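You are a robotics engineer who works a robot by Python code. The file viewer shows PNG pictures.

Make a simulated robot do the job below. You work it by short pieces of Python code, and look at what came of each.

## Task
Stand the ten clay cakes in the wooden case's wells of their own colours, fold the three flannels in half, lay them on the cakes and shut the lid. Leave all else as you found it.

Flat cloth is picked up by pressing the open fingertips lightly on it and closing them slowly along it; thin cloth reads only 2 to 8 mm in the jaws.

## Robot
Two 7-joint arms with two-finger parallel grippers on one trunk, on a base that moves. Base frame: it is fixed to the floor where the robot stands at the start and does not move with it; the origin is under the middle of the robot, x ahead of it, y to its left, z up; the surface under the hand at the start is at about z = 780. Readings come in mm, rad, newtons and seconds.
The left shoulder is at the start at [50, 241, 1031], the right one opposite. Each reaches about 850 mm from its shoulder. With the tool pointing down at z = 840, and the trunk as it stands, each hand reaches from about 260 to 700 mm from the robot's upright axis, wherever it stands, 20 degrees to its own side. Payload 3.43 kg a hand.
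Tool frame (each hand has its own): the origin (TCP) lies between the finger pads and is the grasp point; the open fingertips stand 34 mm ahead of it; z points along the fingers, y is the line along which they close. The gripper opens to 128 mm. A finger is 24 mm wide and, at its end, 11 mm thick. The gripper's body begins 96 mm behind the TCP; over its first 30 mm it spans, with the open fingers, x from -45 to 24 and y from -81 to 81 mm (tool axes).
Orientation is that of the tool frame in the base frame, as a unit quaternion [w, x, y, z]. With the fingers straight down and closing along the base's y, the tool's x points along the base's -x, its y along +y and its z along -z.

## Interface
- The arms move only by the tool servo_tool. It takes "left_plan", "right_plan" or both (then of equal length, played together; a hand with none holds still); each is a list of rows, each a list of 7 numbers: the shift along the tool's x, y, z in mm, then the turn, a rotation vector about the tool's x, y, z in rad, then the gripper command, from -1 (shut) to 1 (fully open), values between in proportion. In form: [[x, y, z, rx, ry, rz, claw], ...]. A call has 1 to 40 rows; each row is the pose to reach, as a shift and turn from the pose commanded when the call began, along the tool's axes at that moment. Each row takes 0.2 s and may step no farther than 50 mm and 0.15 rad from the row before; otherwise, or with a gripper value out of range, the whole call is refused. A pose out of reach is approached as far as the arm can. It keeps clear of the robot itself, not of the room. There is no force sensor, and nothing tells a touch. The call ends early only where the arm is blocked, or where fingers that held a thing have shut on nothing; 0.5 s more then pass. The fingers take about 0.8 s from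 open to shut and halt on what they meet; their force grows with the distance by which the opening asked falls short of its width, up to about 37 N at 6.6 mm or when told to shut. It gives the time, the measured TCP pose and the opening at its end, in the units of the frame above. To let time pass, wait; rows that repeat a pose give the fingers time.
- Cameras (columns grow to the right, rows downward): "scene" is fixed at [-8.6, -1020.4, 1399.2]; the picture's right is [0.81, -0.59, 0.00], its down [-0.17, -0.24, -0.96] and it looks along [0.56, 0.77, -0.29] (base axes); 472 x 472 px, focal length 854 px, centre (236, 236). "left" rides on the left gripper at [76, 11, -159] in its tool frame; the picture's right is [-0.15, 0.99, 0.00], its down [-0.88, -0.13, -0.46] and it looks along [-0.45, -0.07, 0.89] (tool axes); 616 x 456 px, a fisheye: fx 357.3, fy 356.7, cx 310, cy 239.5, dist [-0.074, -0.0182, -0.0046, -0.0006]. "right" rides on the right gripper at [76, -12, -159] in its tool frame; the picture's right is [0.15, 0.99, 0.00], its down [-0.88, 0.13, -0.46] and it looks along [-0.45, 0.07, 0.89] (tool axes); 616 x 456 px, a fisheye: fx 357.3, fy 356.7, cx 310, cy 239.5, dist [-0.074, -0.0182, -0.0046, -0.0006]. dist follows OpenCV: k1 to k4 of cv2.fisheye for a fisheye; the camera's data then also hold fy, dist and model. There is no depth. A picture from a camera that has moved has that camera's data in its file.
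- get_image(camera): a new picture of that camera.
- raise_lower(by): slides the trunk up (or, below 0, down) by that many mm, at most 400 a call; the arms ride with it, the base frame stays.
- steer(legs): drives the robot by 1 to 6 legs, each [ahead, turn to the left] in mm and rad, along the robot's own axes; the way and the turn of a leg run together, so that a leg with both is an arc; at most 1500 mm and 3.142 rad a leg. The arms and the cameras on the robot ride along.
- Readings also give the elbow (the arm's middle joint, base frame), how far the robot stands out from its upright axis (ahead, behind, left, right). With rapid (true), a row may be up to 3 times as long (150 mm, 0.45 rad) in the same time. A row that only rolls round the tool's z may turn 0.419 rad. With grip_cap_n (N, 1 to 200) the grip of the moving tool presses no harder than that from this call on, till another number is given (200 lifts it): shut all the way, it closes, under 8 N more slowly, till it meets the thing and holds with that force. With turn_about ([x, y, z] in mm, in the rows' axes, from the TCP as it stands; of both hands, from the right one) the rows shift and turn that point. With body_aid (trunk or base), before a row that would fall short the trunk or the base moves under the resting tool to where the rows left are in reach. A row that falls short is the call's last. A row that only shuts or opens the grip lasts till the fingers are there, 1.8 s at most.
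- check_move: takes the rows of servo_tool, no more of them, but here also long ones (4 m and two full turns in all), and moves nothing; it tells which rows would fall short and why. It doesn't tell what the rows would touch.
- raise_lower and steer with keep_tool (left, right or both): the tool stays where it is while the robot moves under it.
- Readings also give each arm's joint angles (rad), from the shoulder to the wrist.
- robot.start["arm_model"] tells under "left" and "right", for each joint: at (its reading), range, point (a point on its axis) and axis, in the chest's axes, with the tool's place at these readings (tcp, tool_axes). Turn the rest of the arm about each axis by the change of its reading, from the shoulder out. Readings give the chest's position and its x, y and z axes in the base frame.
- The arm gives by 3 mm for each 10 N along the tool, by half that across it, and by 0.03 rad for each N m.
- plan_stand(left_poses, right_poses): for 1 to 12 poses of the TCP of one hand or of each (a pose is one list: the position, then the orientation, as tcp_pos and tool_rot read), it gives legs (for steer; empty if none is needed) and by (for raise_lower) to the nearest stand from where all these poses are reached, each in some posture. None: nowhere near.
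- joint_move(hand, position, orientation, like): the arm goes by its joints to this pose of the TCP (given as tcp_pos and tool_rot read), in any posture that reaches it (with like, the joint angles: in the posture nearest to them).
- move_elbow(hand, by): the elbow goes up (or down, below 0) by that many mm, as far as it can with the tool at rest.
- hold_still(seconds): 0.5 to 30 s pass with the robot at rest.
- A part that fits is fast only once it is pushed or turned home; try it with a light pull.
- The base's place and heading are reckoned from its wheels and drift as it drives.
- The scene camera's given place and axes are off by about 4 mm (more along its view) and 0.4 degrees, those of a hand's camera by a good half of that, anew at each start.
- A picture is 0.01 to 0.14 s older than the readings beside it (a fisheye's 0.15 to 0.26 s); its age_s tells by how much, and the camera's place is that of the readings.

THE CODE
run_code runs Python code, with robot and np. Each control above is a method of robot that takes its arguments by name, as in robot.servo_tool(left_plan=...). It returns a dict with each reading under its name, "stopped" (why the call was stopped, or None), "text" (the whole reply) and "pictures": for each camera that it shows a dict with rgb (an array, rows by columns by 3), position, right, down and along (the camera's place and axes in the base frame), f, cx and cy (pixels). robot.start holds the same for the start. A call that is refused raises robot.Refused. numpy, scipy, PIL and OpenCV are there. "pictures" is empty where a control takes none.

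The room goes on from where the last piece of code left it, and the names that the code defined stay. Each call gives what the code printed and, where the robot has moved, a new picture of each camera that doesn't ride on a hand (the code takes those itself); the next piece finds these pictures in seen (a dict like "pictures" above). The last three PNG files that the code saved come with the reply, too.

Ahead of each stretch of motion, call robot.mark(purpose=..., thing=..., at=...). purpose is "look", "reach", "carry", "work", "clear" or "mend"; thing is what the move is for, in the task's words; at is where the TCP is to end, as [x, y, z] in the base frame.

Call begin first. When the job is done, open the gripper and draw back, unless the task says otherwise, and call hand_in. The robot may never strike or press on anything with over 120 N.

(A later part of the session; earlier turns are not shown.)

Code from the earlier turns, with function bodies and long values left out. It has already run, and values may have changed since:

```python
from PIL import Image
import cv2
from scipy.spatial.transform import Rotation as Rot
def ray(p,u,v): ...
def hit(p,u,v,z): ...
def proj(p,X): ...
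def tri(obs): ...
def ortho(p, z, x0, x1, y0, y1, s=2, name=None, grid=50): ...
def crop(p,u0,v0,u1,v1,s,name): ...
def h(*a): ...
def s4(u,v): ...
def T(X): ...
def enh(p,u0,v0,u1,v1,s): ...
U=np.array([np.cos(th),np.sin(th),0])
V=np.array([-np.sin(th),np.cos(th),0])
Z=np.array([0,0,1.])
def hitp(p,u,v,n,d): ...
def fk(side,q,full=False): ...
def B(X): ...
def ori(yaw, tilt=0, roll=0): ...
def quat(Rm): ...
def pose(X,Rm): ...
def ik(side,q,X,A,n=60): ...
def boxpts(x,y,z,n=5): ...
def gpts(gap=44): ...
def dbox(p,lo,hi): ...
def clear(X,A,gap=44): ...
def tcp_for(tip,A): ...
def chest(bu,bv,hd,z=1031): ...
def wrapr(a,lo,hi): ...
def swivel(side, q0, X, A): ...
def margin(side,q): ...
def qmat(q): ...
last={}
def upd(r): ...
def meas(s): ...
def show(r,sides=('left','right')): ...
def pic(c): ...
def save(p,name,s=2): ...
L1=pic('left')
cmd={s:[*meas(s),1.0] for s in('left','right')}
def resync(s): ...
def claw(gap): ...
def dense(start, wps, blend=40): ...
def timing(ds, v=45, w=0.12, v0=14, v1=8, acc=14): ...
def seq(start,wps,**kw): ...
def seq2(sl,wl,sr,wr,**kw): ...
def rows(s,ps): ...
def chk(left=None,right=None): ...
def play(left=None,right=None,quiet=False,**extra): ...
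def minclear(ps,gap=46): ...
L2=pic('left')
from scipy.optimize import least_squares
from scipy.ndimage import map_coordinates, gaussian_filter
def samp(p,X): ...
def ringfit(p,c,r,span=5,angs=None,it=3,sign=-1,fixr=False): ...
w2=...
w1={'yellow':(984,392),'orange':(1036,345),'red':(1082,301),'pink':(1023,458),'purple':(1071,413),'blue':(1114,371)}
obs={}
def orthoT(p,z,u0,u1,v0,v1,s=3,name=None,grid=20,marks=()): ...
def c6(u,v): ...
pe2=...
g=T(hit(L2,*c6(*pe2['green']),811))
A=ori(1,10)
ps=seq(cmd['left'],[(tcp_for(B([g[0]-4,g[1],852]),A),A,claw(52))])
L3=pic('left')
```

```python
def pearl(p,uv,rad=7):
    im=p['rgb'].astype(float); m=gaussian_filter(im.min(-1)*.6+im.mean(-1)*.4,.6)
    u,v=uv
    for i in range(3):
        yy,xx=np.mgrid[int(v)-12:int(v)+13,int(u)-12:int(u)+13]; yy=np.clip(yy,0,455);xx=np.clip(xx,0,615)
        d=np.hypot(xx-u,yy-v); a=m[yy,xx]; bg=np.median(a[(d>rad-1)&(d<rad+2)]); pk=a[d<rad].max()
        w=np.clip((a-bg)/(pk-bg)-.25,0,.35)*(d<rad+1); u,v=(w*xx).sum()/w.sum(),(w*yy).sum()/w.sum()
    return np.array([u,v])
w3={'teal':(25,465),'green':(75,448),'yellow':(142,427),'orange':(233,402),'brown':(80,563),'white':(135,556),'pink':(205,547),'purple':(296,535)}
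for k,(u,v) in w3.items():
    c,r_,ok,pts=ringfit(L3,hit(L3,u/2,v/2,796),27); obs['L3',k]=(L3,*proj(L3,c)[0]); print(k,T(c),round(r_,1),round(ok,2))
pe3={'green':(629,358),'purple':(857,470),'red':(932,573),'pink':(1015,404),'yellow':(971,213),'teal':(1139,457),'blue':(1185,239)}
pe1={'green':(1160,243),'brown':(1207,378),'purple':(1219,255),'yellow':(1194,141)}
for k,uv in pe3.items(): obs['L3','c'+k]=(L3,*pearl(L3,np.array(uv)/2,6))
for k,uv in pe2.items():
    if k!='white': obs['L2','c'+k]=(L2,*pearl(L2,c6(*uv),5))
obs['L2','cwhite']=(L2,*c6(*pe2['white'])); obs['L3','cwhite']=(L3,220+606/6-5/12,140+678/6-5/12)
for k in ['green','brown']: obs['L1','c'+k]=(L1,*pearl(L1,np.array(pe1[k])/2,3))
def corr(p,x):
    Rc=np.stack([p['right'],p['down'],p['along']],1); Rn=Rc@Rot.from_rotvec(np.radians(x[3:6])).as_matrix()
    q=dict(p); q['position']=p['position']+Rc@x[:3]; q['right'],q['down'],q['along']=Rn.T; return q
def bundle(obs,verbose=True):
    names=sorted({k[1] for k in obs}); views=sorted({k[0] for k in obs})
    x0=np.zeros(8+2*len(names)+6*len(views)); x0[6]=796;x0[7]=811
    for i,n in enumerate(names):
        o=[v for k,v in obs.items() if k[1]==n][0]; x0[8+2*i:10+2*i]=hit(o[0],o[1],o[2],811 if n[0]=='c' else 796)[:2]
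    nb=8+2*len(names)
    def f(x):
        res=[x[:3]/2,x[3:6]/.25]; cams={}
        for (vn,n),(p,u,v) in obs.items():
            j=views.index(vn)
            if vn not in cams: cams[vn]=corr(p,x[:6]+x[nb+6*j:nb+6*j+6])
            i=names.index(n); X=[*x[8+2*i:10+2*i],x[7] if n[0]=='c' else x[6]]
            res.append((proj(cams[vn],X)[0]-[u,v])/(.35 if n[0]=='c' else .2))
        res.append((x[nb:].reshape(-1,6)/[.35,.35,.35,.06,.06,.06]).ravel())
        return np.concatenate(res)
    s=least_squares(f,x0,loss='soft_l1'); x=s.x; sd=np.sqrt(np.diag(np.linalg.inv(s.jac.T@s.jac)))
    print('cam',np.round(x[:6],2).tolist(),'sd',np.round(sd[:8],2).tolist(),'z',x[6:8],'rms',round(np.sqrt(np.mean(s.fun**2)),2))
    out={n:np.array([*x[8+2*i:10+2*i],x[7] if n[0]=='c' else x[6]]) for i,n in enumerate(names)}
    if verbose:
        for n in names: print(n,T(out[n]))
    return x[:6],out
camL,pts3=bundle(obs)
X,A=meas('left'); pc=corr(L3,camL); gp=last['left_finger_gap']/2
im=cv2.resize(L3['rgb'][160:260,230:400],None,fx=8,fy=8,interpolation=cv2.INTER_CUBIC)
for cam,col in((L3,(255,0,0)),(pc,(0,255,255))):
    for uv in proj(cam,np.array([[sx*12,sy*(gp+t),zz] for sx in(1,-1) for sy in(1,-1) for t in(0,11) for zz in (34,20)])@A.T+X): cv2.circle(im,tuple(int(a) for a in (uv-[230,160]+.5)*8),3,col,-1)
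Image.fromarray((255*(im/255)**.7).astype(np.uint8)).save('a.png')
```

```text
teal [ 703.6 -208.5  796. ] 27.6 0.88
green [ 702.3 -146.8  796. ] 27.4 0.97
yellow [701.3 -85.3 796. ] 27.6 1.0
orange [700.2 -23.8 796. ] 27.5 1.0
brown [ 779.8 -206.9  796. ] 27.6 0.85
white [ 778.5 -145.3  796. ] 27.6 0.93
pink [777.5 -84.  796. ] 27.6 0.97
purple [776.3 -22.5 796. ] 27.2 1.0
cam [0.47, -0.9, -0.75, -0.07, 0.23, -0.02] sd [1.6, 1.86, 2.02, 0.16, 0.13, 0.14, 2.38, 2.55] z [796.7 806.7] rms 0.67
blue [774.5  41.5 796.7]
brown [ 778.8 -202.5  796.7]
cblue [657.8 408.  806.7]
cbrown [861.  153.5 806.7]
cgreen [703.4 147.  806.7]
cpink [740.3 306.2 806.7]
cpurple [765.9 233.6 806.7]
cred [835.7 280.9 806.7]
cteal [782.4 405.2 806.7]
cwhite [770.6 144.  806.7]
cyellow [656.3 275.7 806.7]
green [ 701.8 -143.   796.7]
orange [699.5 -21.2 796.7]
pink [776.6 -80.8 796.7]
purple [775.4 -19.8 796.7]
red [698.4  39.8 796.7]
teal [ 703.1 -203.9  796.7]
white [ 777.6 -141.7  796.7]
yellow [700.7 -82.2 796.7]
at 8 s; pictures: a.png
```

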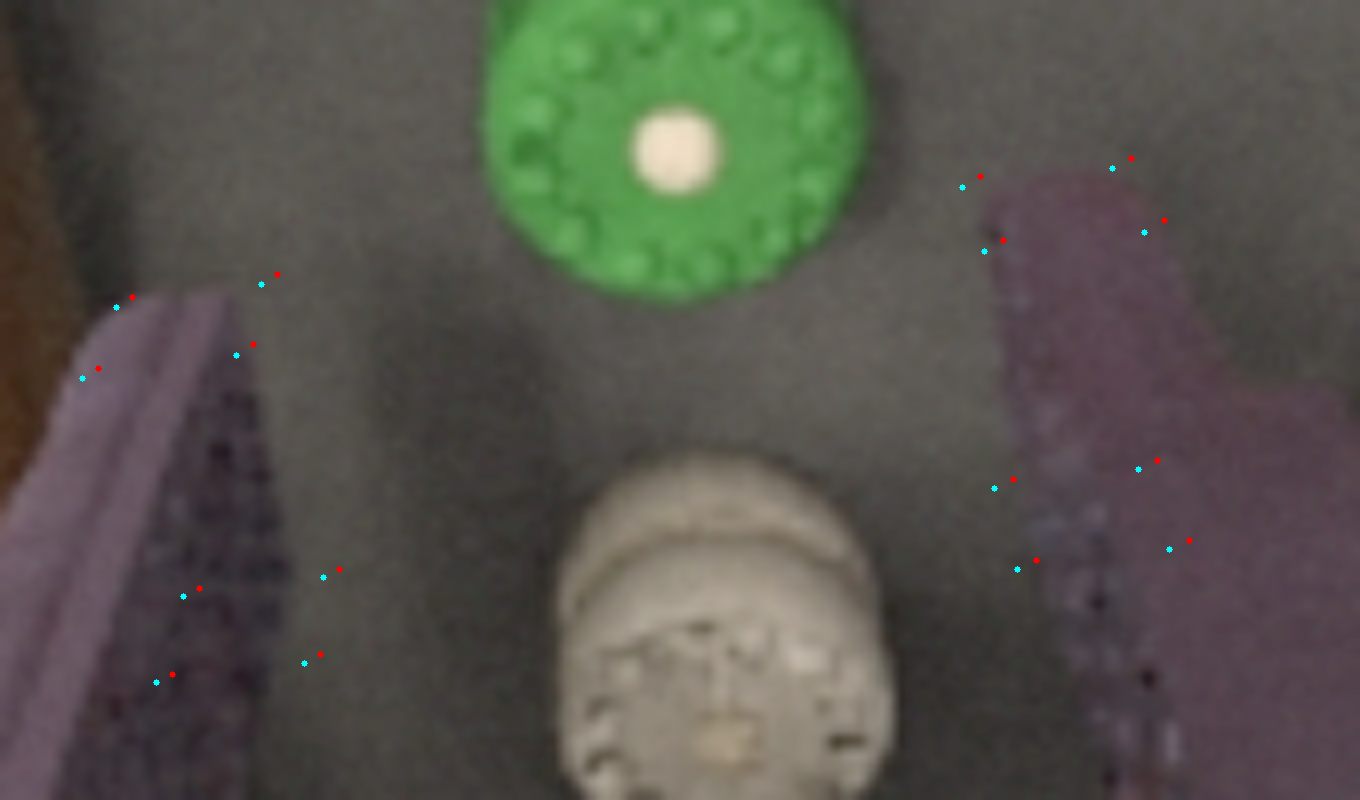

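```python
C1,C2,C3=[corr(p,camL) for p in(L1,L2,L3)]
def hh(*a): return [(p,u/2-.25,v/2-.25) for p,u,v in a]
for nm,o in {'red FR':hh((C1,1025,222),(C2,748,138),(C3,290,186)),'red FL':hh((C1,1161,101),(C2,1135,160),(C3,945,106)),'teal FL':hh((C1,993,257),(C2,660,155),(C3,213,226)),'teal FR':hh((C1,748,457),(C2,201,268)),'beige FR':hh((C2,1171,162),(C3,1026,105)),'case FL top':hh((C1,1113,224),(C2,901,198),(C3,384,240))}.items():
    X,res=tri(o); print(nm,T(X),res)
# well floor: fit the far edge of the floor disc
for k in ['yellow','orange','green','pink','red']:
    for z in [786]:
        c=pts3[k].copy(); c[2]=796.7
        ci,ri,ok,_=ringfit(C2,c,19,span=3,angs=np.arange(-50,51,5),sign=1,fixr=False)
        d=np.array(c-C2['position']); d[2]=0; dist=np.linalg.norm(d); d/=dist
        rs=np.arange(4,24,.1); v=samp(C2,c+rs[:,None]*d).max(-1); g=np.gradient(gaussian_filter(v,2))
        r1=rs[g.argmin()]; r2=rs[g.argmax()]; H=C2['position'][2]-796.7
        print(k,'inner r',round(r2,1),'floor edge',round(r1,1),'depth',round(H*(r2-r1)/(dist+r1),1))
im=cv2.resize(L3['rgb'][130:210,275:355],None,fx=10,fy=10,interpolation=cv2.INTER_CUBIC)
an=np.radians(np.arange(0,360,10))
for z,col in((781,(255,0,0)),(792,(0,255,255)),(803,(255,0,255))):
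    for uv in proj(C3,np.stack([pts3['cgreen'][0]+16*np.cos(an),pts3['cgreen'][1]+16*np.sin(an),np.full(36,z)],-1)): cv2.circle(im,tuple(int(a) for a in (uv-[275,130]+.5)*10),2,col,-1)
im2=cv2.resize(L3['rgb'][60:140,440:520],None,fx=10,fy=10,interpolation=cv2.INTER_CUBIC)
for z,col in((781,(255,0,0)),(792,(0,255,255)),(803,(255,0,255))):
    for uv in proj(C3,np.stack([pts3['cyellow'][0]+16*np.cos(an),pts3['cyellow'][1]+16*np.sin(an),np.full(36,z)],-1)): cv2.circle(im2,tuple(int(a) for a in (uv-[440,60]+.5)*10),2,col,-1)
Image.fromarray(np.hstack([im,im2])).save('a.png')
```

```text
red FR [619.8  30.4 780.8] [0.9 0.8 0.2]
red FL [619.4 278.5 780. ] [0.4 0.7 0.2]
teal FL [625.3 -11.3 778.5] [0.3 0.5 0.2]
teal FR [ 626.6 -260.8  777.3] [0.5 0.5]
beige FR [613.7 316.3 784.1] [0.1 0.1]
case FL top [638.5  82.5 837.2] [1.4 0.1 1.3]
yellow inner r 19.9 floor edge 13.1 depth 12.8
orange inner r 20.0 floor edge 13.4 depth 13.3
green inner r 19.6 floor edge 11.8 depth 12.4
pink inner r 19.4 floor edge 9.9 depth 12.6
red inner r 20.0 floor edge 13.1 depth 12.7
at 8 s; pictures: a.png
```

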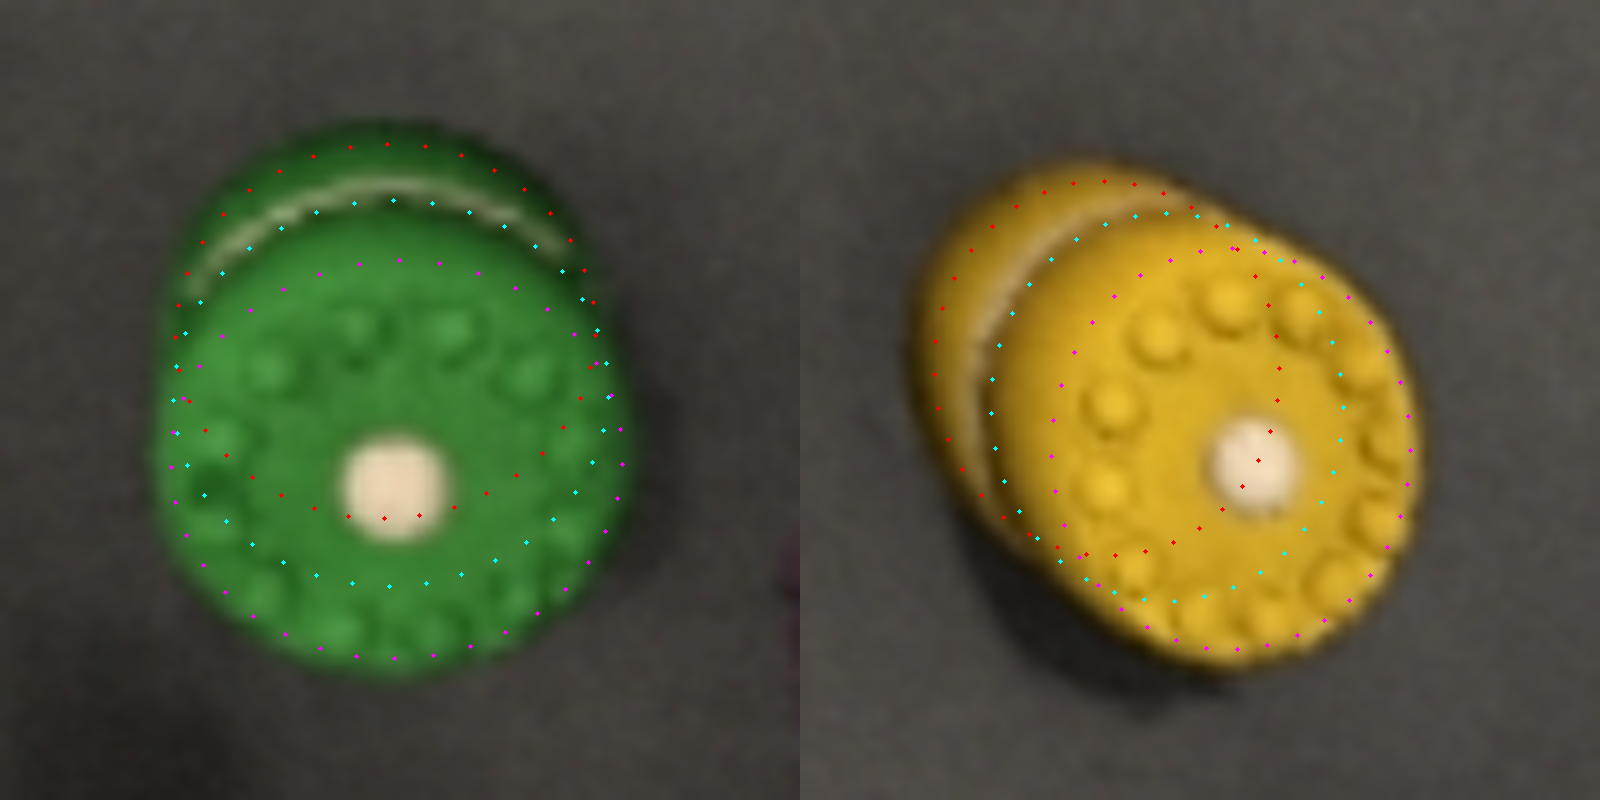

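```python
ZG,ZR,ZC=792,800,874
CK={k[1:]:v for k,v in pts3.items() if k[0]=='c'}; WL={k:v for k,v in pts3.items() if k[0]!='c'}
def tp(xy,z,A): return tcp_for(np.array([xy[0],xy[1],z]),A)
def grab(k,A,z=ZG):
    X=tp(CK[k],z,A)
    robot.mark(purpose='reach',thing=k+' clay cake',at=X.tolist())
    X1=tp(CK[k],z+24,A)
    ps=seq(cmd['left'],[(X1,A,claw(52),15),(X,A,claw(52))],v=30,v1=5)
    ps+= [(X,A,-1.)]
    r=play(left=ps,grip_cap_n=10,quiet=True); print('grip gap',r['left_finger_gap'],'err',T(meas('left')[0]-X)); return r
def carry(k,A,Aw,zh=826,via=None):
    X0=cmd['left'][0]; Xw=tp(WL[k],zh,Aw)
    robot.mark(purpose='carry',thing=k+' clay cake',at=tp(WL[k],ZR,Aw).tolist())
    up=X0.copy(); up[2]=tp(CK[k],ZC+6,A)[2]
    w=[(up,A,-1.,35)]+(via or [])+[(tp(WL[k],ZC+6,Aw),Aw,-1.,30),(Xw,Aw,-1.)]
    ps=seq(cmd['left'],w)
    print('clear',minclear(ps,35))
    return play(left=ps)
A=ori(1,10)
r=grab('green',A)
G1=pic('left')
if 28<r['left_finger_gap']<38:
    carry('green',A,A); G2=pic('left'); save(G2,'b.png')
crop(G1,220,140,420,300,5,'a.png')
```

```text
grip gap 33.1 err [ 0.7 -0.8 -0.6]
clear {'left': 360, 'back': 219, 'lid': 121, 'case': 38}
left rows 13 err [-0.2 -0.6 -0.3] rot err deg [ 0.1 -0.3 -0. ]
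t 13.3 stopped None
  left T [ 695.7 -143.7  859.2] gap 33.1 q [1.92, 0.55, -1.96, 1.3, 1.74, -1.42, 1.3] elb [ 545.9  134.3 1117. ]
at 13 s; pictures: scene, b.png, a.png
```

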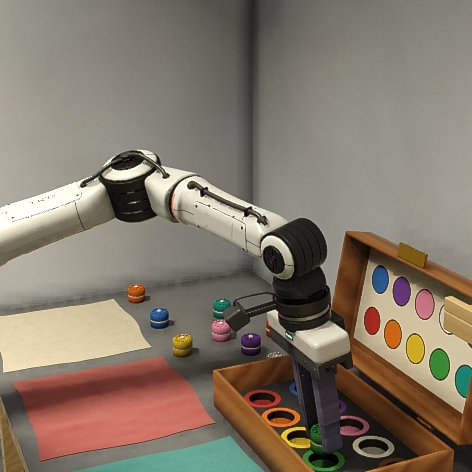

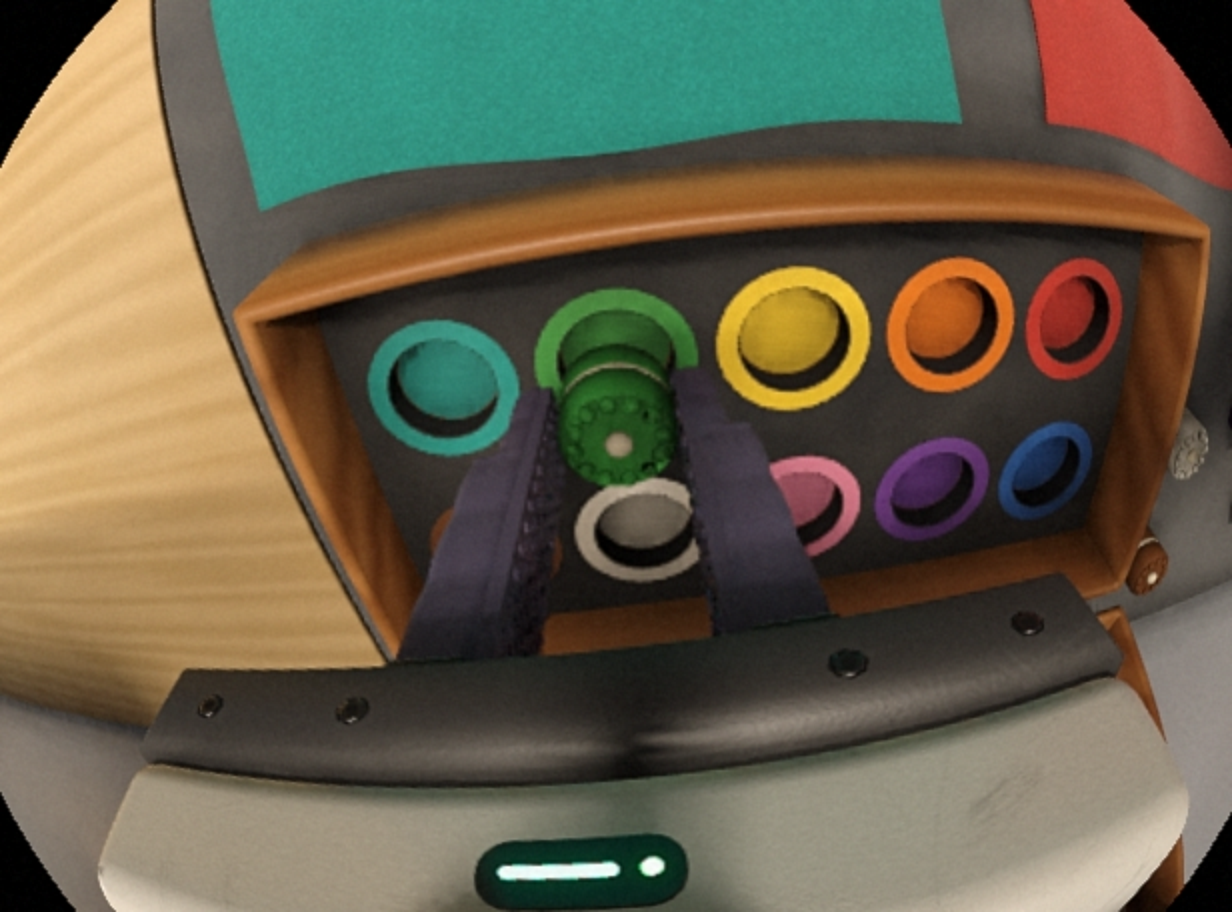

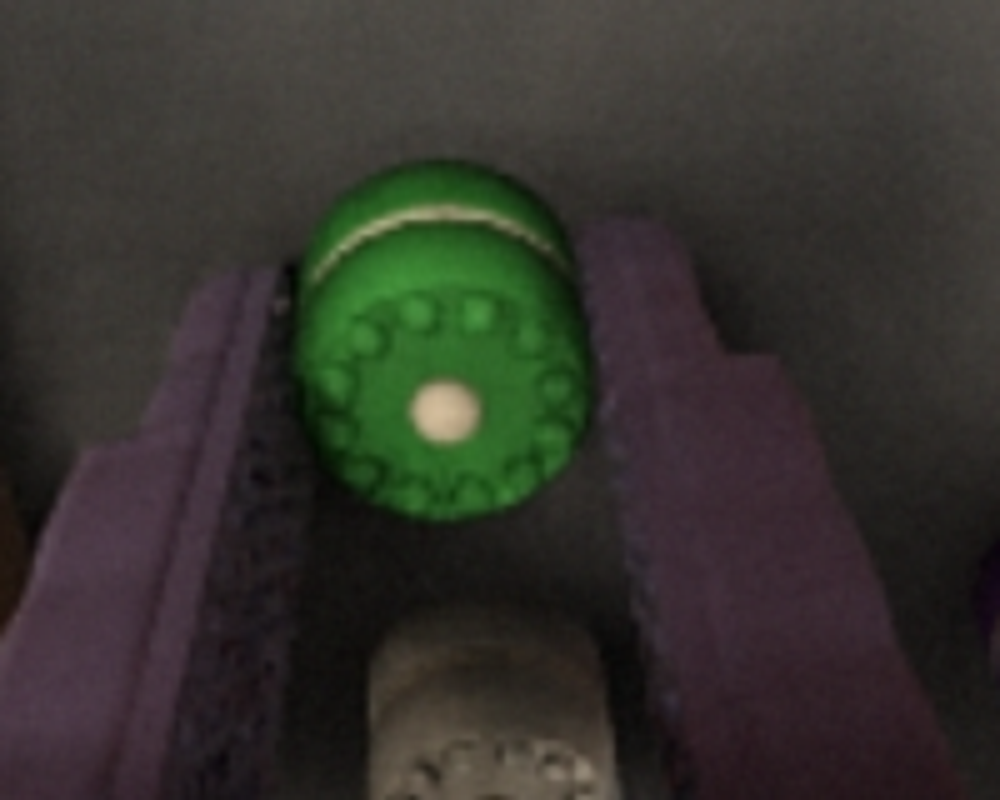

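```python
def addwells(nm,p,ks,minok=.6):
    pc=corr(p,camL); out={}
    for k in ks:
        uv=proj(pc,WL[k])[0]
        c,r_,ok,pts=ringfit(pc,WL[k],27.3,span=4,fixr=True)
        print('  ',k,T(c-WL[k])[:2],round(ok,2))
        if ok>minok: obs[nm,k]=(p,*proj(pc,c)[0]); out[k]=c
    return out
addwells('G2',G2,['teal','green','yellow','orange','red','white','purple','blue'],.75)
uv=pearl(G1,(308.6,221.8),8); obs['G1','cgreen']=(G1,*uv); print(uv,T(hit(corr(G1,camL),*uv,806.7)))
uv2=pearl(G2,(308.6,221.8),8); print(uv2,T(hit(corr(G2,camL),*uv2,806.7+34.3)),T(WL['green']))
del obs['G1','cgreen']
camL,pts3=bundle(obs)
print(T(hit(corr(G2,camL),*uv2,pts3['cgreen'][2]+34.3)))
```

```text
teal [-2.1  1.6] 0.67
   green [-1.5  0.2] 0.63
   yellow [-2.1 -1.2] 0.88
   orange [-2.4 -1.7] 0.82
   red [-2.  -3.2] 0.88
   white [-3.9  0.6] 0.72
   purple [-3.1 -2.4] 0.55
   blue [-3.6 -3.5] 0.85
[308.4 222. ] [704.  145.8 806.7]
[308.8 222.2] [ 701.6 -143.8  841. ] [ 701.8 -143.   796.7]
cam [-0.55, 0.09, 0.25, -0.02, 0.21, 0.14] sd [1.65, 1.63, 1.84, 0.15, 0.12, 0.14, 2.15, 2.31] z [795.  805.1] rms 0.77
blue [775.5  39.1 795. ]
brown [ 779.6 -204.4  795. ]
cblue [660.1 409.2 805.1]
cbrown [863.2 152.1 805.1]
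cgreen [705.2 146.2 805.1]
cpink [742.8 306.2 805.1]
cpurple [768.2 233.1 805.1]
cred [838.6 280.5 805.1]
cteal [785.6 406.  805.1]
cwhite [772.6 143.  805.1]
cyellow [658.2 275.8 805.1]
green [ 702.6 -144.9  795. ]
orange [700.6 -22.7 795. ]
pink [777.8 -82.7 795. ]
purple [776.9 -21.5 795. ]
red [699.9  38.4 795. ]
teal [ 703.7 -205.9  795. ]
white [ 778.6 -143.7  795. ]
yellow [701.7 -83.8 795. ]
[ 703.6 -145.   839.4]
at 13 s; pictures: none, as the robot has not moved
```

```python
def setpts():
    global CK,WL,ZP
    CK={k[1:]:v for k,v in pts3.items() if k[0]=='c'}; WL={k:v for k,v in pts3.items() if k[0]!='c'}; ZP=CK['green'][2]
def addwells(nm,p,ks,minok=.8):
    pc=corr(p,camL); out={}
    for k in ks:
        c,r_,ok,pts=ringfit(pc,WL[k],27.5,span=4)
        print('  ',k,T(c-WL[k])[:2],round(r_,1),round(ok,2))
        if ok>minok: obs[nm,k]=(p,*proj(pc,c)[0]); out[k]=c
    return out
setpts()
addwells('G2',G2,['teal','green','yellow','orange','red','white','purple','blue'])
camL,pts3=bundle(obs); setpts()
print('cake',T(hit(corr(G2,camL),*uv2,ZP+34.3)))
addwells('G2',G2,['teal','green','yellow','white'])
for nm,o in {'red FR':hh((L1,1025,222),(L2,748,138),(L3,290,186),(G2,1048,124)),'red FL':hh((L1,1161,101),(L2,1135,160),(L3,945,106)),'teal FL':hh((L1,993,257),(L2,660,155),(L3,213,226),(G2,961,122)),'teal FR':hh((L1,748,457),(L2,201,268),(G2,261,211))}.items():
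    X,res=tri([(corr(p,camL),u,v) for p,u,v in o]); print(nm,T(X),res)
```

```text
teal [-1.4  1.6] 26.8 0.93
   green [-1.3  0.7] 26.8 0.68
   yellow [-1.3 -0.1] 27.0 1.0
   orange [-1.2 -0.8] 27.0 1.0
   red [-1.4 -1.5] 27.0 1.0
   white [-2.4  0.8] 26.9 0.8
   purple [-2.4 -0.9] 26.8 1.0
   blue [-1.9 -1.2] 27.0 1.0
cam [-0.5, 0.1, 0.26, -0.03, 0.28, 0.09] sd [1.65, 1.66, 1.85, 0.14, 0.13, 0.14, 2.2, 2.32] z [795.1 805.7] rms 0.87
blue [776.   40.4 795.1]
brown [ 779.8 -203.3  795.1]
cblue [659.6 409.2 805.7]
cbrown [862.8 152.8 805.7]
cgreen [704.9 146.6 805.7]
cpink [742.3 306.5 805.7]
cpurple [767.7 233.5 805.7]
cred [837.9 280.9 805.7]
cteal [784.9 406.2 805.7]
cwhite [772.2 143.5 805.7]
cyellow [657.9 275.9 805.7]
green [ 702.9 -144.1  795.1]
orange [700.9 -22.1 795.1]
pink [778.  -81.9 795.1]
purple [776.9 -20.7 795.1]
red [699.9  39.2 795.1]
teal [ 704.  -204.9  795.1]
white [ 778.8 -142.8  795.1]
yellow [702.  -83.1 795.1]
cake [ 703.2 -144.7  840. ]
   teal [-1.6  0.9] 26.8 0.93
   green [-1.6  0.2] 26.8 0.68
   yellow [-1.6 -0.5] 27.0 1.0
   white [-2.6  0.3] 26.9 0.8
red FR [621.5  29.4 778.4] [1.3 1.  0.8 1.5]
red FL [620.7 277.6 780.7] [0.6 0.8 0.3]
teal FL [626.4 -12.3 777.1] [0.3 1.  0.3 0.9]
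teal FR [ 627.4 -261.6  775.4] [1.1 0.2 1.1]
at 13 s; pictures: none, as the robot has not moved
```

```python
ZG,ZR=791,798.5
def place(k,Aw,d=(0,0),z=None):
    X=tp(WL[k]+B([*d,0]),z or ZR,Aw)
    robot.mark(purpose='carry',thing=k+' clay cake',at=X.tolist())
    X1=X+[0,0,14]
    ps=seq(cmd['left'],[(X1,Aw,-1.,5),(X,Aw,-1.)],v=12,v0=10,v1=3)
    r=play(left=ps,quiet=True); print('placed err',T(meas('left')[0]-X),'gap',r['left_finger_gap'])
    robot.mark(purpose='clear',thing=k+' clay cake',at=X.tolist())
    r=play(left=[(X,Aw,claw(42))],quiet=True); return r
def tocake(k,A,zh=846,via=None,g=52):
    X0,A0,g0=cmd['left']; up=X0.copy(); up[2]=tp(CK[k],868,A0)[2]
    robot.mark(purpose='reach',thing=k+' clay cake',at=tp(CK[k],ZG,A).tolist())
    w=[(up,A0,g0,25)]+(via or [])+[(tp(CK[k],868,A),A,claw(g),20),(tp(CK[k],zh,A),A,claw(g))]
    ps=seq(cmd['left'],w); print('clear',minclear(ps[3:],None))
    return play(left=ps)
place('green',A,(-.8,.4))
G3=pic('left')
A=ori(1,10)
tocake('white',A,zh=835)
W1=pic('left'); save(W1,'b.png'); crop(G3,220,140,420,300,5,'a.png')
```

```text
placed err [ 0.5 -0.5  2.4] gap 33.1
clear {'left': 363, 'back': 151, 'lid': 59, 'case': 31}
left rows 12 err [ 0.2 -0.4 -0.1] rot err deg [ 0.  -0.3  0.1]
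t 18.0 stopped None
  left T [766.5 143.  868.4] gap 53.0 q [2.11, 1.23, -2.06, 1.46, 1.61, -1.49, 0.8] elb [ 496.7  337.5 1084. ]
at 18 s; pictures: scene, b.png, a.png
```

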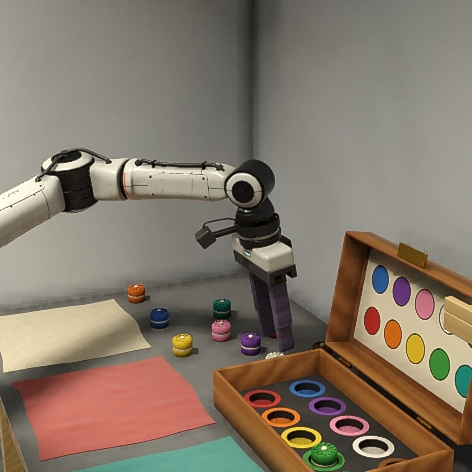

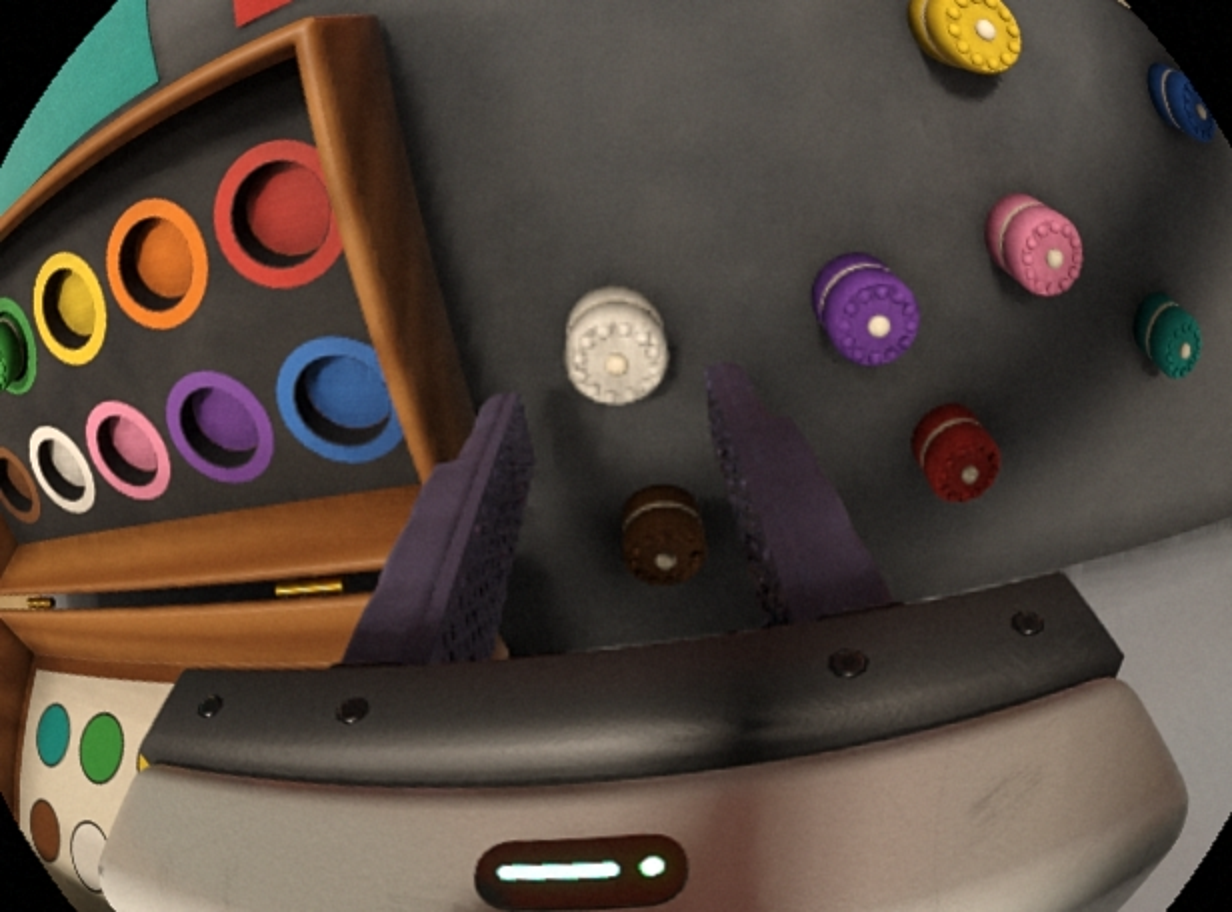

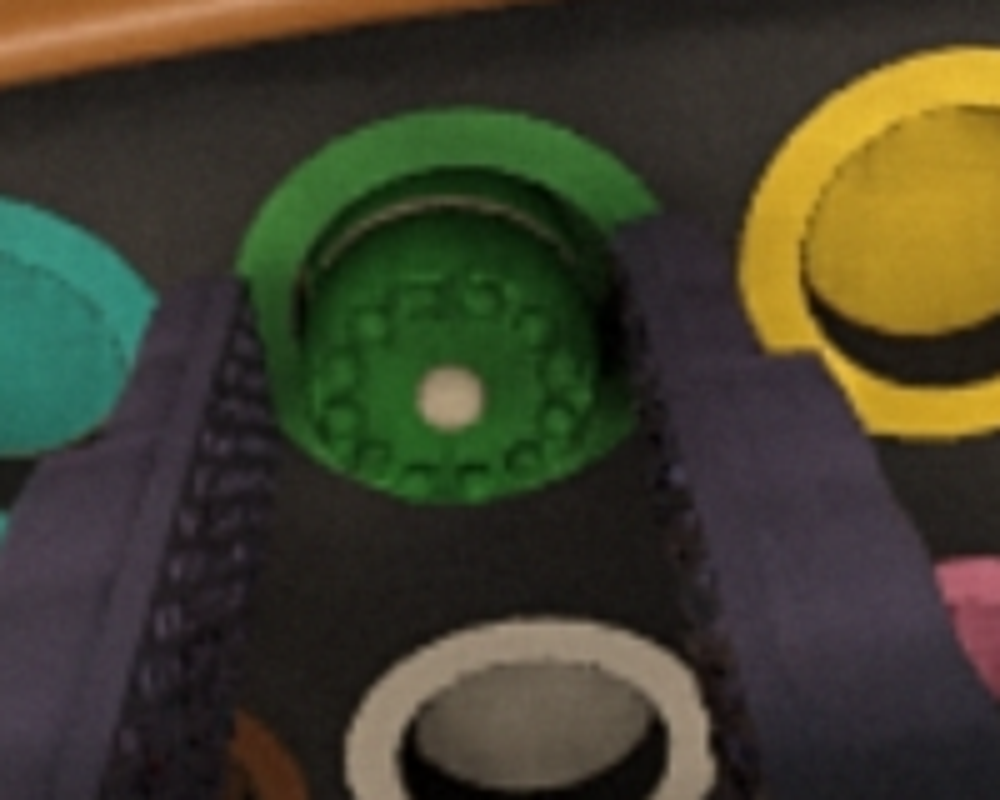

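```python
camT=None
X,A_=meas('left'); camT=A_.T@(W1['position']-X); print(camT)
Xc=tp(WL['green']+B([-.8,.4,0]),ZR,A); print('G3 cam - commanded',T(G3['position']-(Xc+A@camT)))
addwells('G3',G3,['teal','yellow','orange','red','purple','blue'],2)
addwells('W1',W1,['yellow','orange','white','pink','purple'])
def addcakes(nm,p,ks,add=True):
    pc=corr(p,camL); out={}
    for k in ks:
        uv0=proj(pc,CK[k])[0]; rad=max(4,357*4.2/np.linalg.norm(CK[k]-pc['position'])+1)
        if not(14<uv0[0]<602 and 14<uv0[1]<330): continue
        uv=pearl(p,uv0,rad); X=hit(pc,*uv,ZP); print('  cake',k,T(X-CK[k])[:2],np.round(uv,1)); out[k]=X
        if add: obs[nm,'c'+k]=(p,*uv)
    return out
addcakes('W1',W1,['purple','pink','red','teal','brown','yellow'])
print(T(hit(corr(W1,camL),617/2-.25,365/2-.25,ZP)))
obs['W1','cwhite']=(W1,617/2-.25,365/2-.25)
camL,pts3=bundle(obs); setpts()
```

```text
[  76.6   10.8 -159.9]
G3 cam - commanded [ 0.1 -0.6  2.1]
   teal [ 1.3 -0.7] 27.6 0.75
   yellow [1.2 0.8] 27.6 0.93
   orange [1.3 1.6] 27.7 1.0
   red [1.3 2.4] 27.7 1.0
   purple [2.  1.4] 27.4 1.0
   blue [1.9 2.3] 27.6 0.98
   yellow [-0.2 -1.3] 27.4 1.0
   orange [-0.2 -1.2] 27.4 1.0
   white [ 0.3 -1.3] 27.5 0.97
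   pink [ 0.1 -1.2] 27.5 0.98
   purple [ 0.  -1.2] 27.2 1.0
  cake purple [-0.6 -0.7] [439.1 162.5]
  cake pink [-0.4  0.6] [527.4 128.4]
  cake red [-0.1 -0.3] [484.5 237. ]
  cake teal [-1.2 -1. ] [592.5 175.2]
  cake brown [ 0.1 -1.9] [332.1 280.4]
  cake yellow [-0.7 -0.2] [492.7  13.9]
[772.4 143.1 805.7]
cam [-0.48, -0.25, 0.01, -0.05, 0.28, 0.09] sd [1.61, 1.63, 1.81, 0.12, 0.11, 0.12, 2.08, 2.15] z [795.9 806.7] rms 0.91
blue [775.2  40.3 795.9]
brown [ 779.2 -203.2  795.9]
cblue [658.9 407.6 806.7]
cbrown [861.3 151.1 806.7]
cgreen [704.1 146.2 806.7]
cpink [741.2 305.8 806.7]
cpurple [766.4 232.6 806.7]
cred [836.6 280.  806.7]
cteal [783.1 404.2 806.7]
cwhite [771.3 143.3 806.7]
cyellow [657.1 275.1 806.7]
green [ 702.4 -143.9  795.9]
orange [700.3 -22.1 795.9]
pink [777.3 -81.8 795.9]
purple [776.2 -20.8 795.9]
red [699.3  39.  795.9]
teal [ 703.4 -204.6  795.9]
white [ 778.2 -142.6  795.9]
yellow [701.4 -83.1 795.9]
at 18 s; pictures: none, as the robot has not moved
```

```python
import time
W2=pic('left'); print(W1['age_s'],W2['age_s'],W2['position']-W1['position'],G2['age_s'],L2['age_s'],L3['age_s'])
for k in list(obs):
    if k[0] in('G2','W1'): del obs[k]
addwells('G3',G3,['yellow','orange','red','purple','blue'])
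addwells('W2',W2,['yellow','orange','white','pink','purple'])
addcakes('W2',W2,['purple','pink','red','teal','brown','yellow'])
camL,pts3=bundle(obs); setpts()
crop(W2,268,140,348,220,8,'a.png')
def pic(c,wait=0.35):
    time.sleep(wait); return robot.get_image(camera=c)['pictures'][c]
```

```text
0.174 0.174 [0. 0. 0.] 0.182 0.162 0.158
   yellow [1.  0.6] 27.5 0.93
   orange [1.1 1.2] 27.6 1.0
   red [1.1 1.9] 27.6 1.0
   purple [1.6 1.1] 27.3 1.0
   blue [1.6 1.8] 27.5 1.0
   yellow [-0.  -0.6] 27.3 1.0
   orange [-0.  -0.5] 27.3 1.0
   white [ 0.2 -0.5] 27.4 0.98
   pink [ 0.1 -0.5] 27.4 1.0
   purple [ 0.1 -0.5] 27.1 1.0
  cake purple [-0.1 -0.2] [439.1 162.5]
  cake pink [-0.1  0.5] [527.4 128.3]
  cake red [0.1 0. ] [484.5 237. ]
  cake teal [-0.3 -0.1] [592.5 175.1]
  cake brown [ 0.2 -0.2] [332.1 280.4]
  cake yellow [-0.3  0. ] [492.7  13.9]
cam [0.61, -1.61, -1.24, -0.11, 0.2, -0.05] sd [1.48, 1.94, 2.23, 0.1, 0.08, 0.09, 2.6, 2.68] z [797.4 807.7] rms 0.66
blue [773.3  41.5 797.4]
brown [ 778.1 -202.3  797.4]
cblue [656.7 406.6 807.7]
cbrown [859.2 152.  807.7]
cgreen [702.3 146.9 807.7]
cpink [738.9 305.8 807.7]
cpurple [764.3 233.1 807.7]
cred [834.1 280.4 807.7]
cteal [780.3 403.5 807.7]
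cwhite [769.2 144.  807.7]
cyellow [655.3 275.1 807.7]
green [ 701.  -142.7  797.4]
orange [698.7 -21.  797.4]
pink [775.7 -80.6 797.4]
purple [774.5 -19.6 797.4]
red [697.5  40.  797.4]
teal [ 702.3 -203.6  797.4]
white [ 776.8 -141.4  797.4]
yellow [699.9 -81.9 797.4]
at 18 s; pictures: a.png
```

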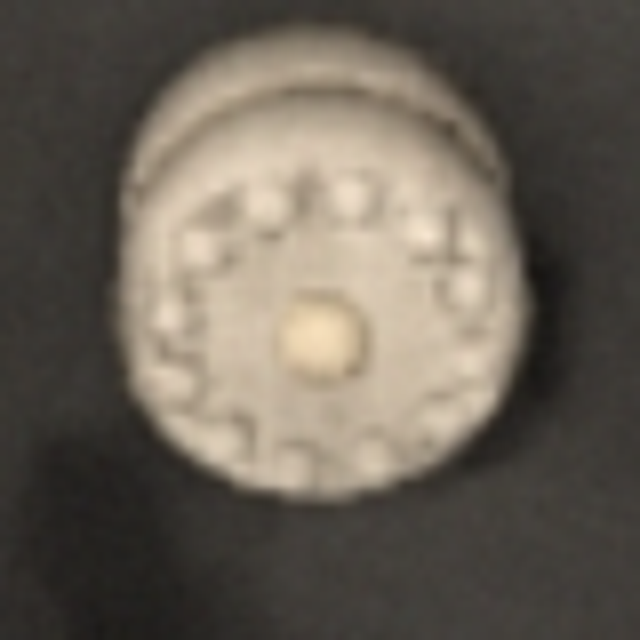

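```python
ZG,ZR=792,801
CK['white']=hit(corr(W2,camL),268+321/8-.44,140+338/8-.44,ZP); print(T(CK['white']))
def inhand(p,white=False):
    return pearl(p,(308.6,222),8)
def put(k,A,Aw,via=None,zc=880,white=False):
    # cake is gripped at rest: find it in the hand, carry it into its well, check, let go
    p=pic('left',.1); X,Am=meas('left'); uv=inhand(p)
    c=hit(corr(p,camL),*uv,ZP); off=A.T@(c-(X+34*Am[:,2])); 
    o=Aw@off; o[2]=0; print('in hand',np.round(uv,1),'offset',T(o))
    if white or np.linalg.norm(o)>5: o*=0
    tgt=WL[k]-o
    X0=cmd['left'][0]; Xw=tp(tgt,ZR,Aw)
    robot.mark(purpose='carry',thing=k+' clay cake',at=Xw.tolist())
    up=X0.copy(); up[2]=tp(CK[k],zc,A)[2]
    w=[(up,A,-1.,35)]+(via or [])+[(tp(tgt,zc,Aw),Aw,-1.,30),(tp(tgt,822,Aw),Aw,-1.)]
    ps=seq(cmd['left'],w,v1=14); ps+=[(tp(tgt,z,Aw),Aw,-1.) for z in(816,811,806,803,ZR)]
    print('clear',minclear(ps,35))
    r=play(left=ps,quiet=True); e=T(meas('left')[0]-Xw)
    p2=pic('left',.1); uv2=inhand(p2); print('at well err',e,'gap',r['left_finger_gap'],'slip px',np.round(uv2-uv,1))
    if r['stopped'] or np.linalg.norm(uv2-uv)>2.5 or abs(e[2])>4 or r['left_finger_gap']<28:
        crop(p2,220,140,420,300,5,'a.png'); return False
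    robot.mark(purpose='clear',thing=k+' clay cake',at=Xw.tolist())
    play(left=[(Xw,Aw,claw(42))],quiet=True)
    global PW; PW=pic('left',.1); return True
def remeasure(k):
    p=pic('left'); o=addcakes('x',p,[k],add=False)
    if k in o and np.linalg.norm(o[k]-CK[k])<8: CK[k]=o[k]
    return p
r=grab('white',A)
if 28<r['left_finger_gap']<38 and put('white',A,A,white=True):
    crop(PW,220,140,420,300,4,'a.png')
    tocake('purple',A,zh=835); p=remeasure('purple'); save(p,'b.png')
```

```text
[769.2 143.7 807.7]
grip gap 32.6 err [ 0.7 -1.   0.1]
in hand [304.  227.8] offset [ 2.2 -3.2  0. ]
clear {'left': 363, 'back': 146, 'lid': 46, 'case': 33}
at well err [ 0.3 -0.8  0. ] gap 32.6 slip px [-4.9 -1.7]
at 25 s; pictures: scene, a.png
```

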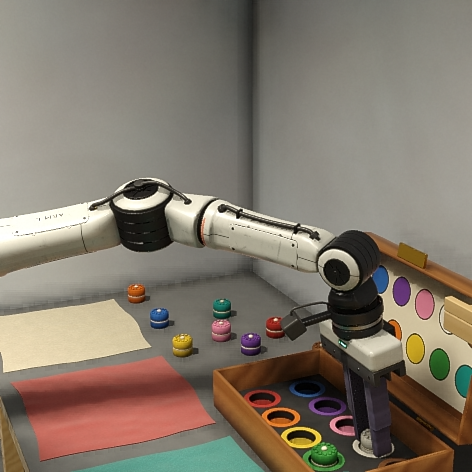

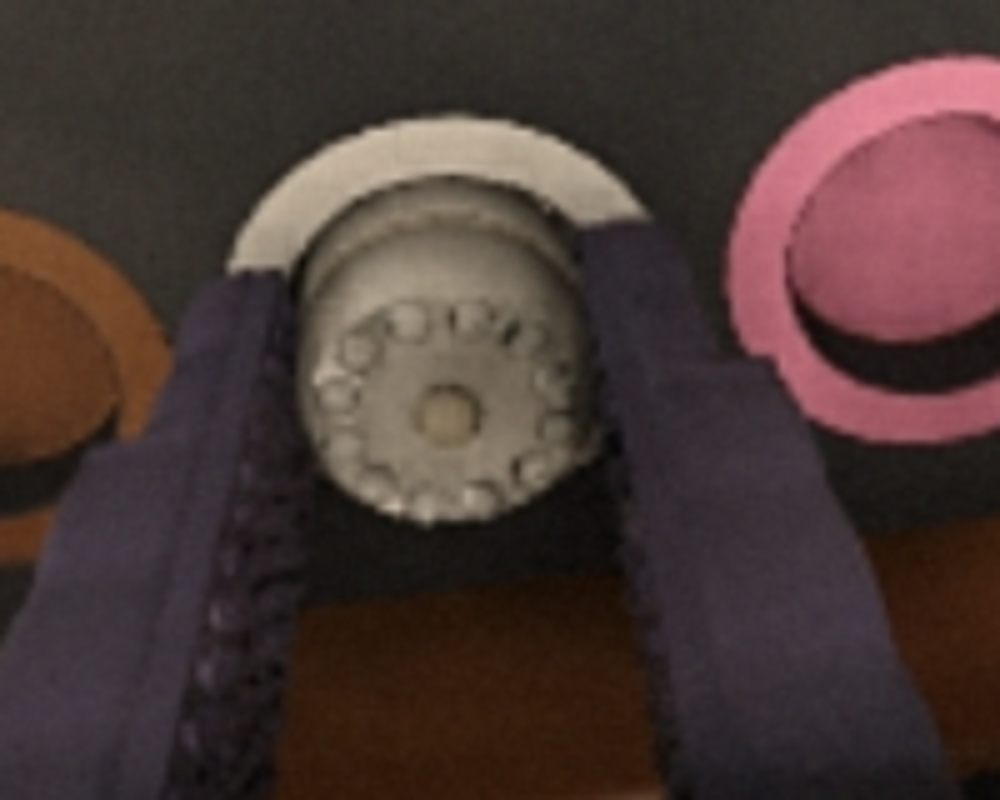

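```python
robot.mark(purpose='clear',thing='white clay cake',at=cmd['left'][0].tolist())
play(left=[(cmd['left'][0],cmd['left'][1],claw(42))],quiet=True)
def cycle(k,A,Aw,name,via_to=None,via_back=None):
    r=tocake(k,A,zh=832,via=via_to)
    if r['stopped']: return False
    p=remeasure(k)
    r=grab(k,A)
    if not 28<r['left_finger_gap']<38: save(pic('left'),name); return False
    if not put(k,A,Aw,via=via_back): return False
    im=np.hstack([cv2.resize(p['rgb'][60:330,130:490],None,fx=2,fy=2,interpolation=cv2.INTER_CUBIC),cv2.resize(PW['rgb'][60:330,130:490],None,fx=2,fy=2,interpolation=cv2.INTER_CUBIC)])
    Image.fromarray(im).save(name); return True
print(cycle('purple',ori(4,10),ori(1,10),'a.png'))
```

```text
clear {'left': 273, 'back': 148, 'lid': 53, 'case': 31}
left rows 14 err [ 0.3 -0.3 -0.6] rot err deg [-0.   0.1 -0.3]
t 28.8 stopped None
  left T [758.7 232.3 864.9] gap 51.6 q [2.16, 1.44, -2.03, 1.47, 1.52, -1.57, 0.66] elb [ 462.3  382.1 1056. ]
  cake purple [-0.5  0.1] [308.1 188.1]
grip gap 33.1 err [ 0.9 -1.  -0.3]
in hand [308.7 224. ] offset [-0.2 -0.2  0. ]
clear {'left': 272, 'back': 148, 'lid': 48, 'case': 35}
at well err [ 0.6 -0.8 -0.1] gap 33.1 slip px [-0.1 -0.1]
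True
at 36 s; pictures: scene, a.png
```

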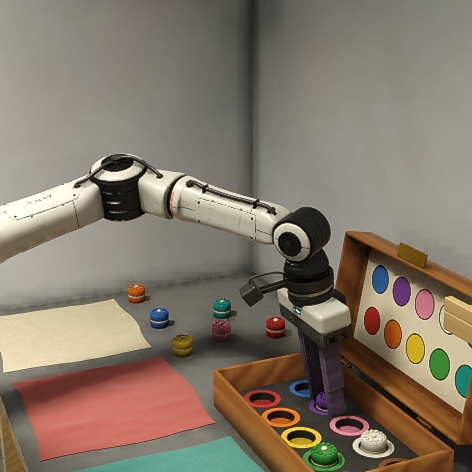

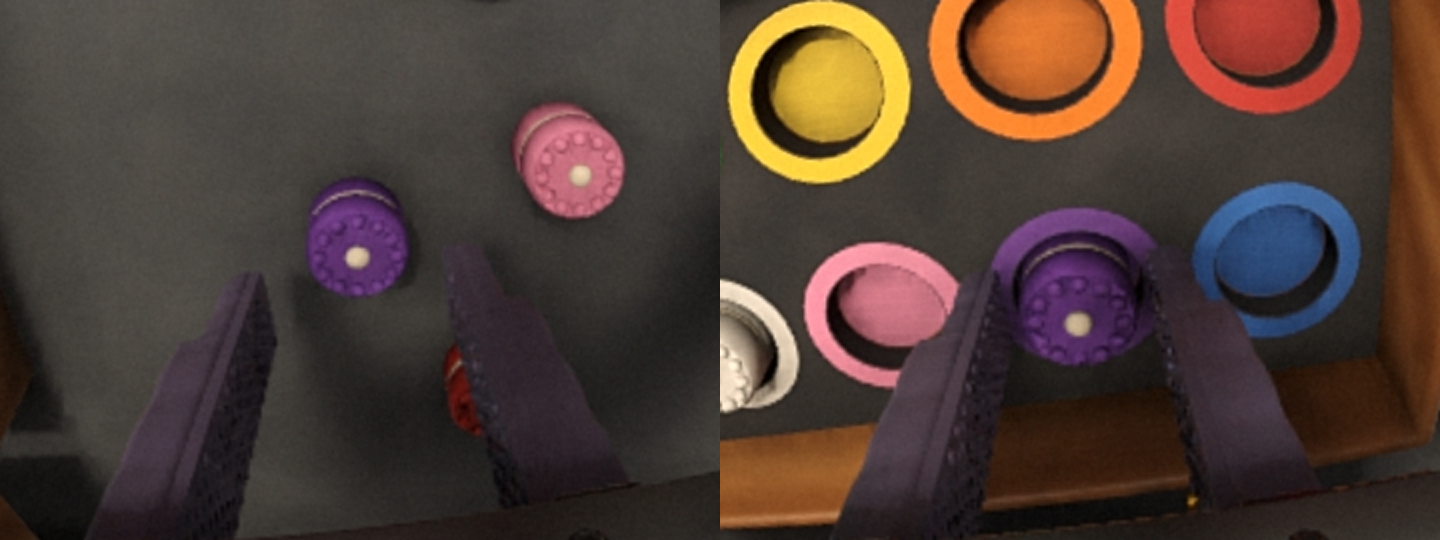

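```python
cmd['left'][0]=cmd['left'][0]+B([.5,-.7,0])
def fetch(k,A,via=None):
    X0,A0,g0=cmd['left']; up=X0.copy(); up[2]=tp(CK[k],868,A0)[2]; X=tp(CK[k],ZG,A)
    robot.mark(purpose='reach',thing=k+' clay cake',at=X.tolist())
    w=[(up,A0,g0,22)]+(via or [])+[(tp(CK[k],868,A),A,claw(52),35),(tp(CK[k],815,A),A,claw(52))]
    ps=seq(cmd['left'],w,v1=18)+[(tp(CK[k],z,A),A,claw(52)) for z in(805,798,794,ZG)]
    print('clear',minclear(ps[3:],None))
    c=robot.check_move(left_plan=rows('left',ps))
    if 'every row' not in c['text']: print(c['text']); return None
    r=play(left=ps+[(X,A,-1.)],quiet=True,grip_cap_n=10); print('grip gap',r['left_finger_gap'],'err',T(meas('left')[0]-X),np.round(r['left_joint angles'],2).tolist()); return r
def cycle2(k,A,Aw,name,via_to=None,via_back=None):
    print('==',k)
    r=fetch(k,A,via_to)
    if r is None: return False
    if r['stopped'] or not 28<r['left_finger_gap']<38: save(pic('left'),name); return False
    global PG; PG=pic('left',.05)
    if not put(k,A,Aw,via=via_back): return False
    im=np.hstack([cv2.resize(q['rgb'][60:330,130:490],None,fx=2,fy=2,interpolation=cv2.INTER_CUBIC) for q in(PG,PW)])
    Image.fromarray(im).save(name); return True
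ok=cycle2('pink',ori(8,10),ori(1,10),'a.png')
if ok: addcakes('Pp',PG,['teal','blue','red','yellow'],add=False); Pp=PG
ok=ok and cycle2('yellow',ori(8,10),ori(1,10),'b.png')
if ok: addcakes('Py',PG,['teal','blue','red'],add=False); Py=PG
ok=ok and cycle2('red',ori(5,10),ori(1,10),'c.png')
print(ok)
```

```text
== pink
clear {'left': 199, 'back': 153, 'lid': 58, 'case': 31}
grip gap 33.4 err [ 0.1  0.5 -0.3] [2.15, 1.66, -2.02, 1.54, 1.41, -1.56, 0.61]
in hand [308.4 224. ] offset [-0.3 -0.2  0. ]
clear {'left': 199, 'back': 147, 'lid': 47, 'case': 34}
at well err [0.1 0.2 0. ] gap 33.1 slip px [-0.1  0.8]
  cake teal [0.4 0.1] [453.8 272.9]
  cake blue [-0.2  0.1] [500.8  93.6]
  cake yellow [-0.1 -0.2] [238.8  75.8]
== yellow
clear {'left': 230, 'back': 167, 'lid': 72, 'case': 31}
grip gap 32.9 err [-0.   0.  -0.3] [2.28, 1.87, -2.03, 1.94, 1.34, -1.74, 0.8]
in hand [308.7 224.4] offset [ 0.1 -0.3  0. ]
clear {'left': 230, 'back': 223, 'lid': 123, 'case': 31}
at well err [-0.2 -0.3 -0.1] gap 32.6 slip px [0.  0.4]
  cake blue [0.2 0.4] [511.7 224.2]
== red
clear {'left': 225, 'back': 83, 'lid': 47, 'case': 31}
grip gap 33.1 err [ 0.2  0.1 -0.6] [1.97, 1.28, -2.06, 1.01, 1.65, -1.38, 0.39]
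in hand [308.6 223.9] offset [-0.3 -0.1  0. ]
clear {'left': 225, 'back': 83, 'lid': 65, 'case': -2}
at well err [-0.4  0.2  0. ] gap 33.1 slip px [0.2 0.3]
True
at 68 s; pictures: scene, a.png, b.png, c.png
```

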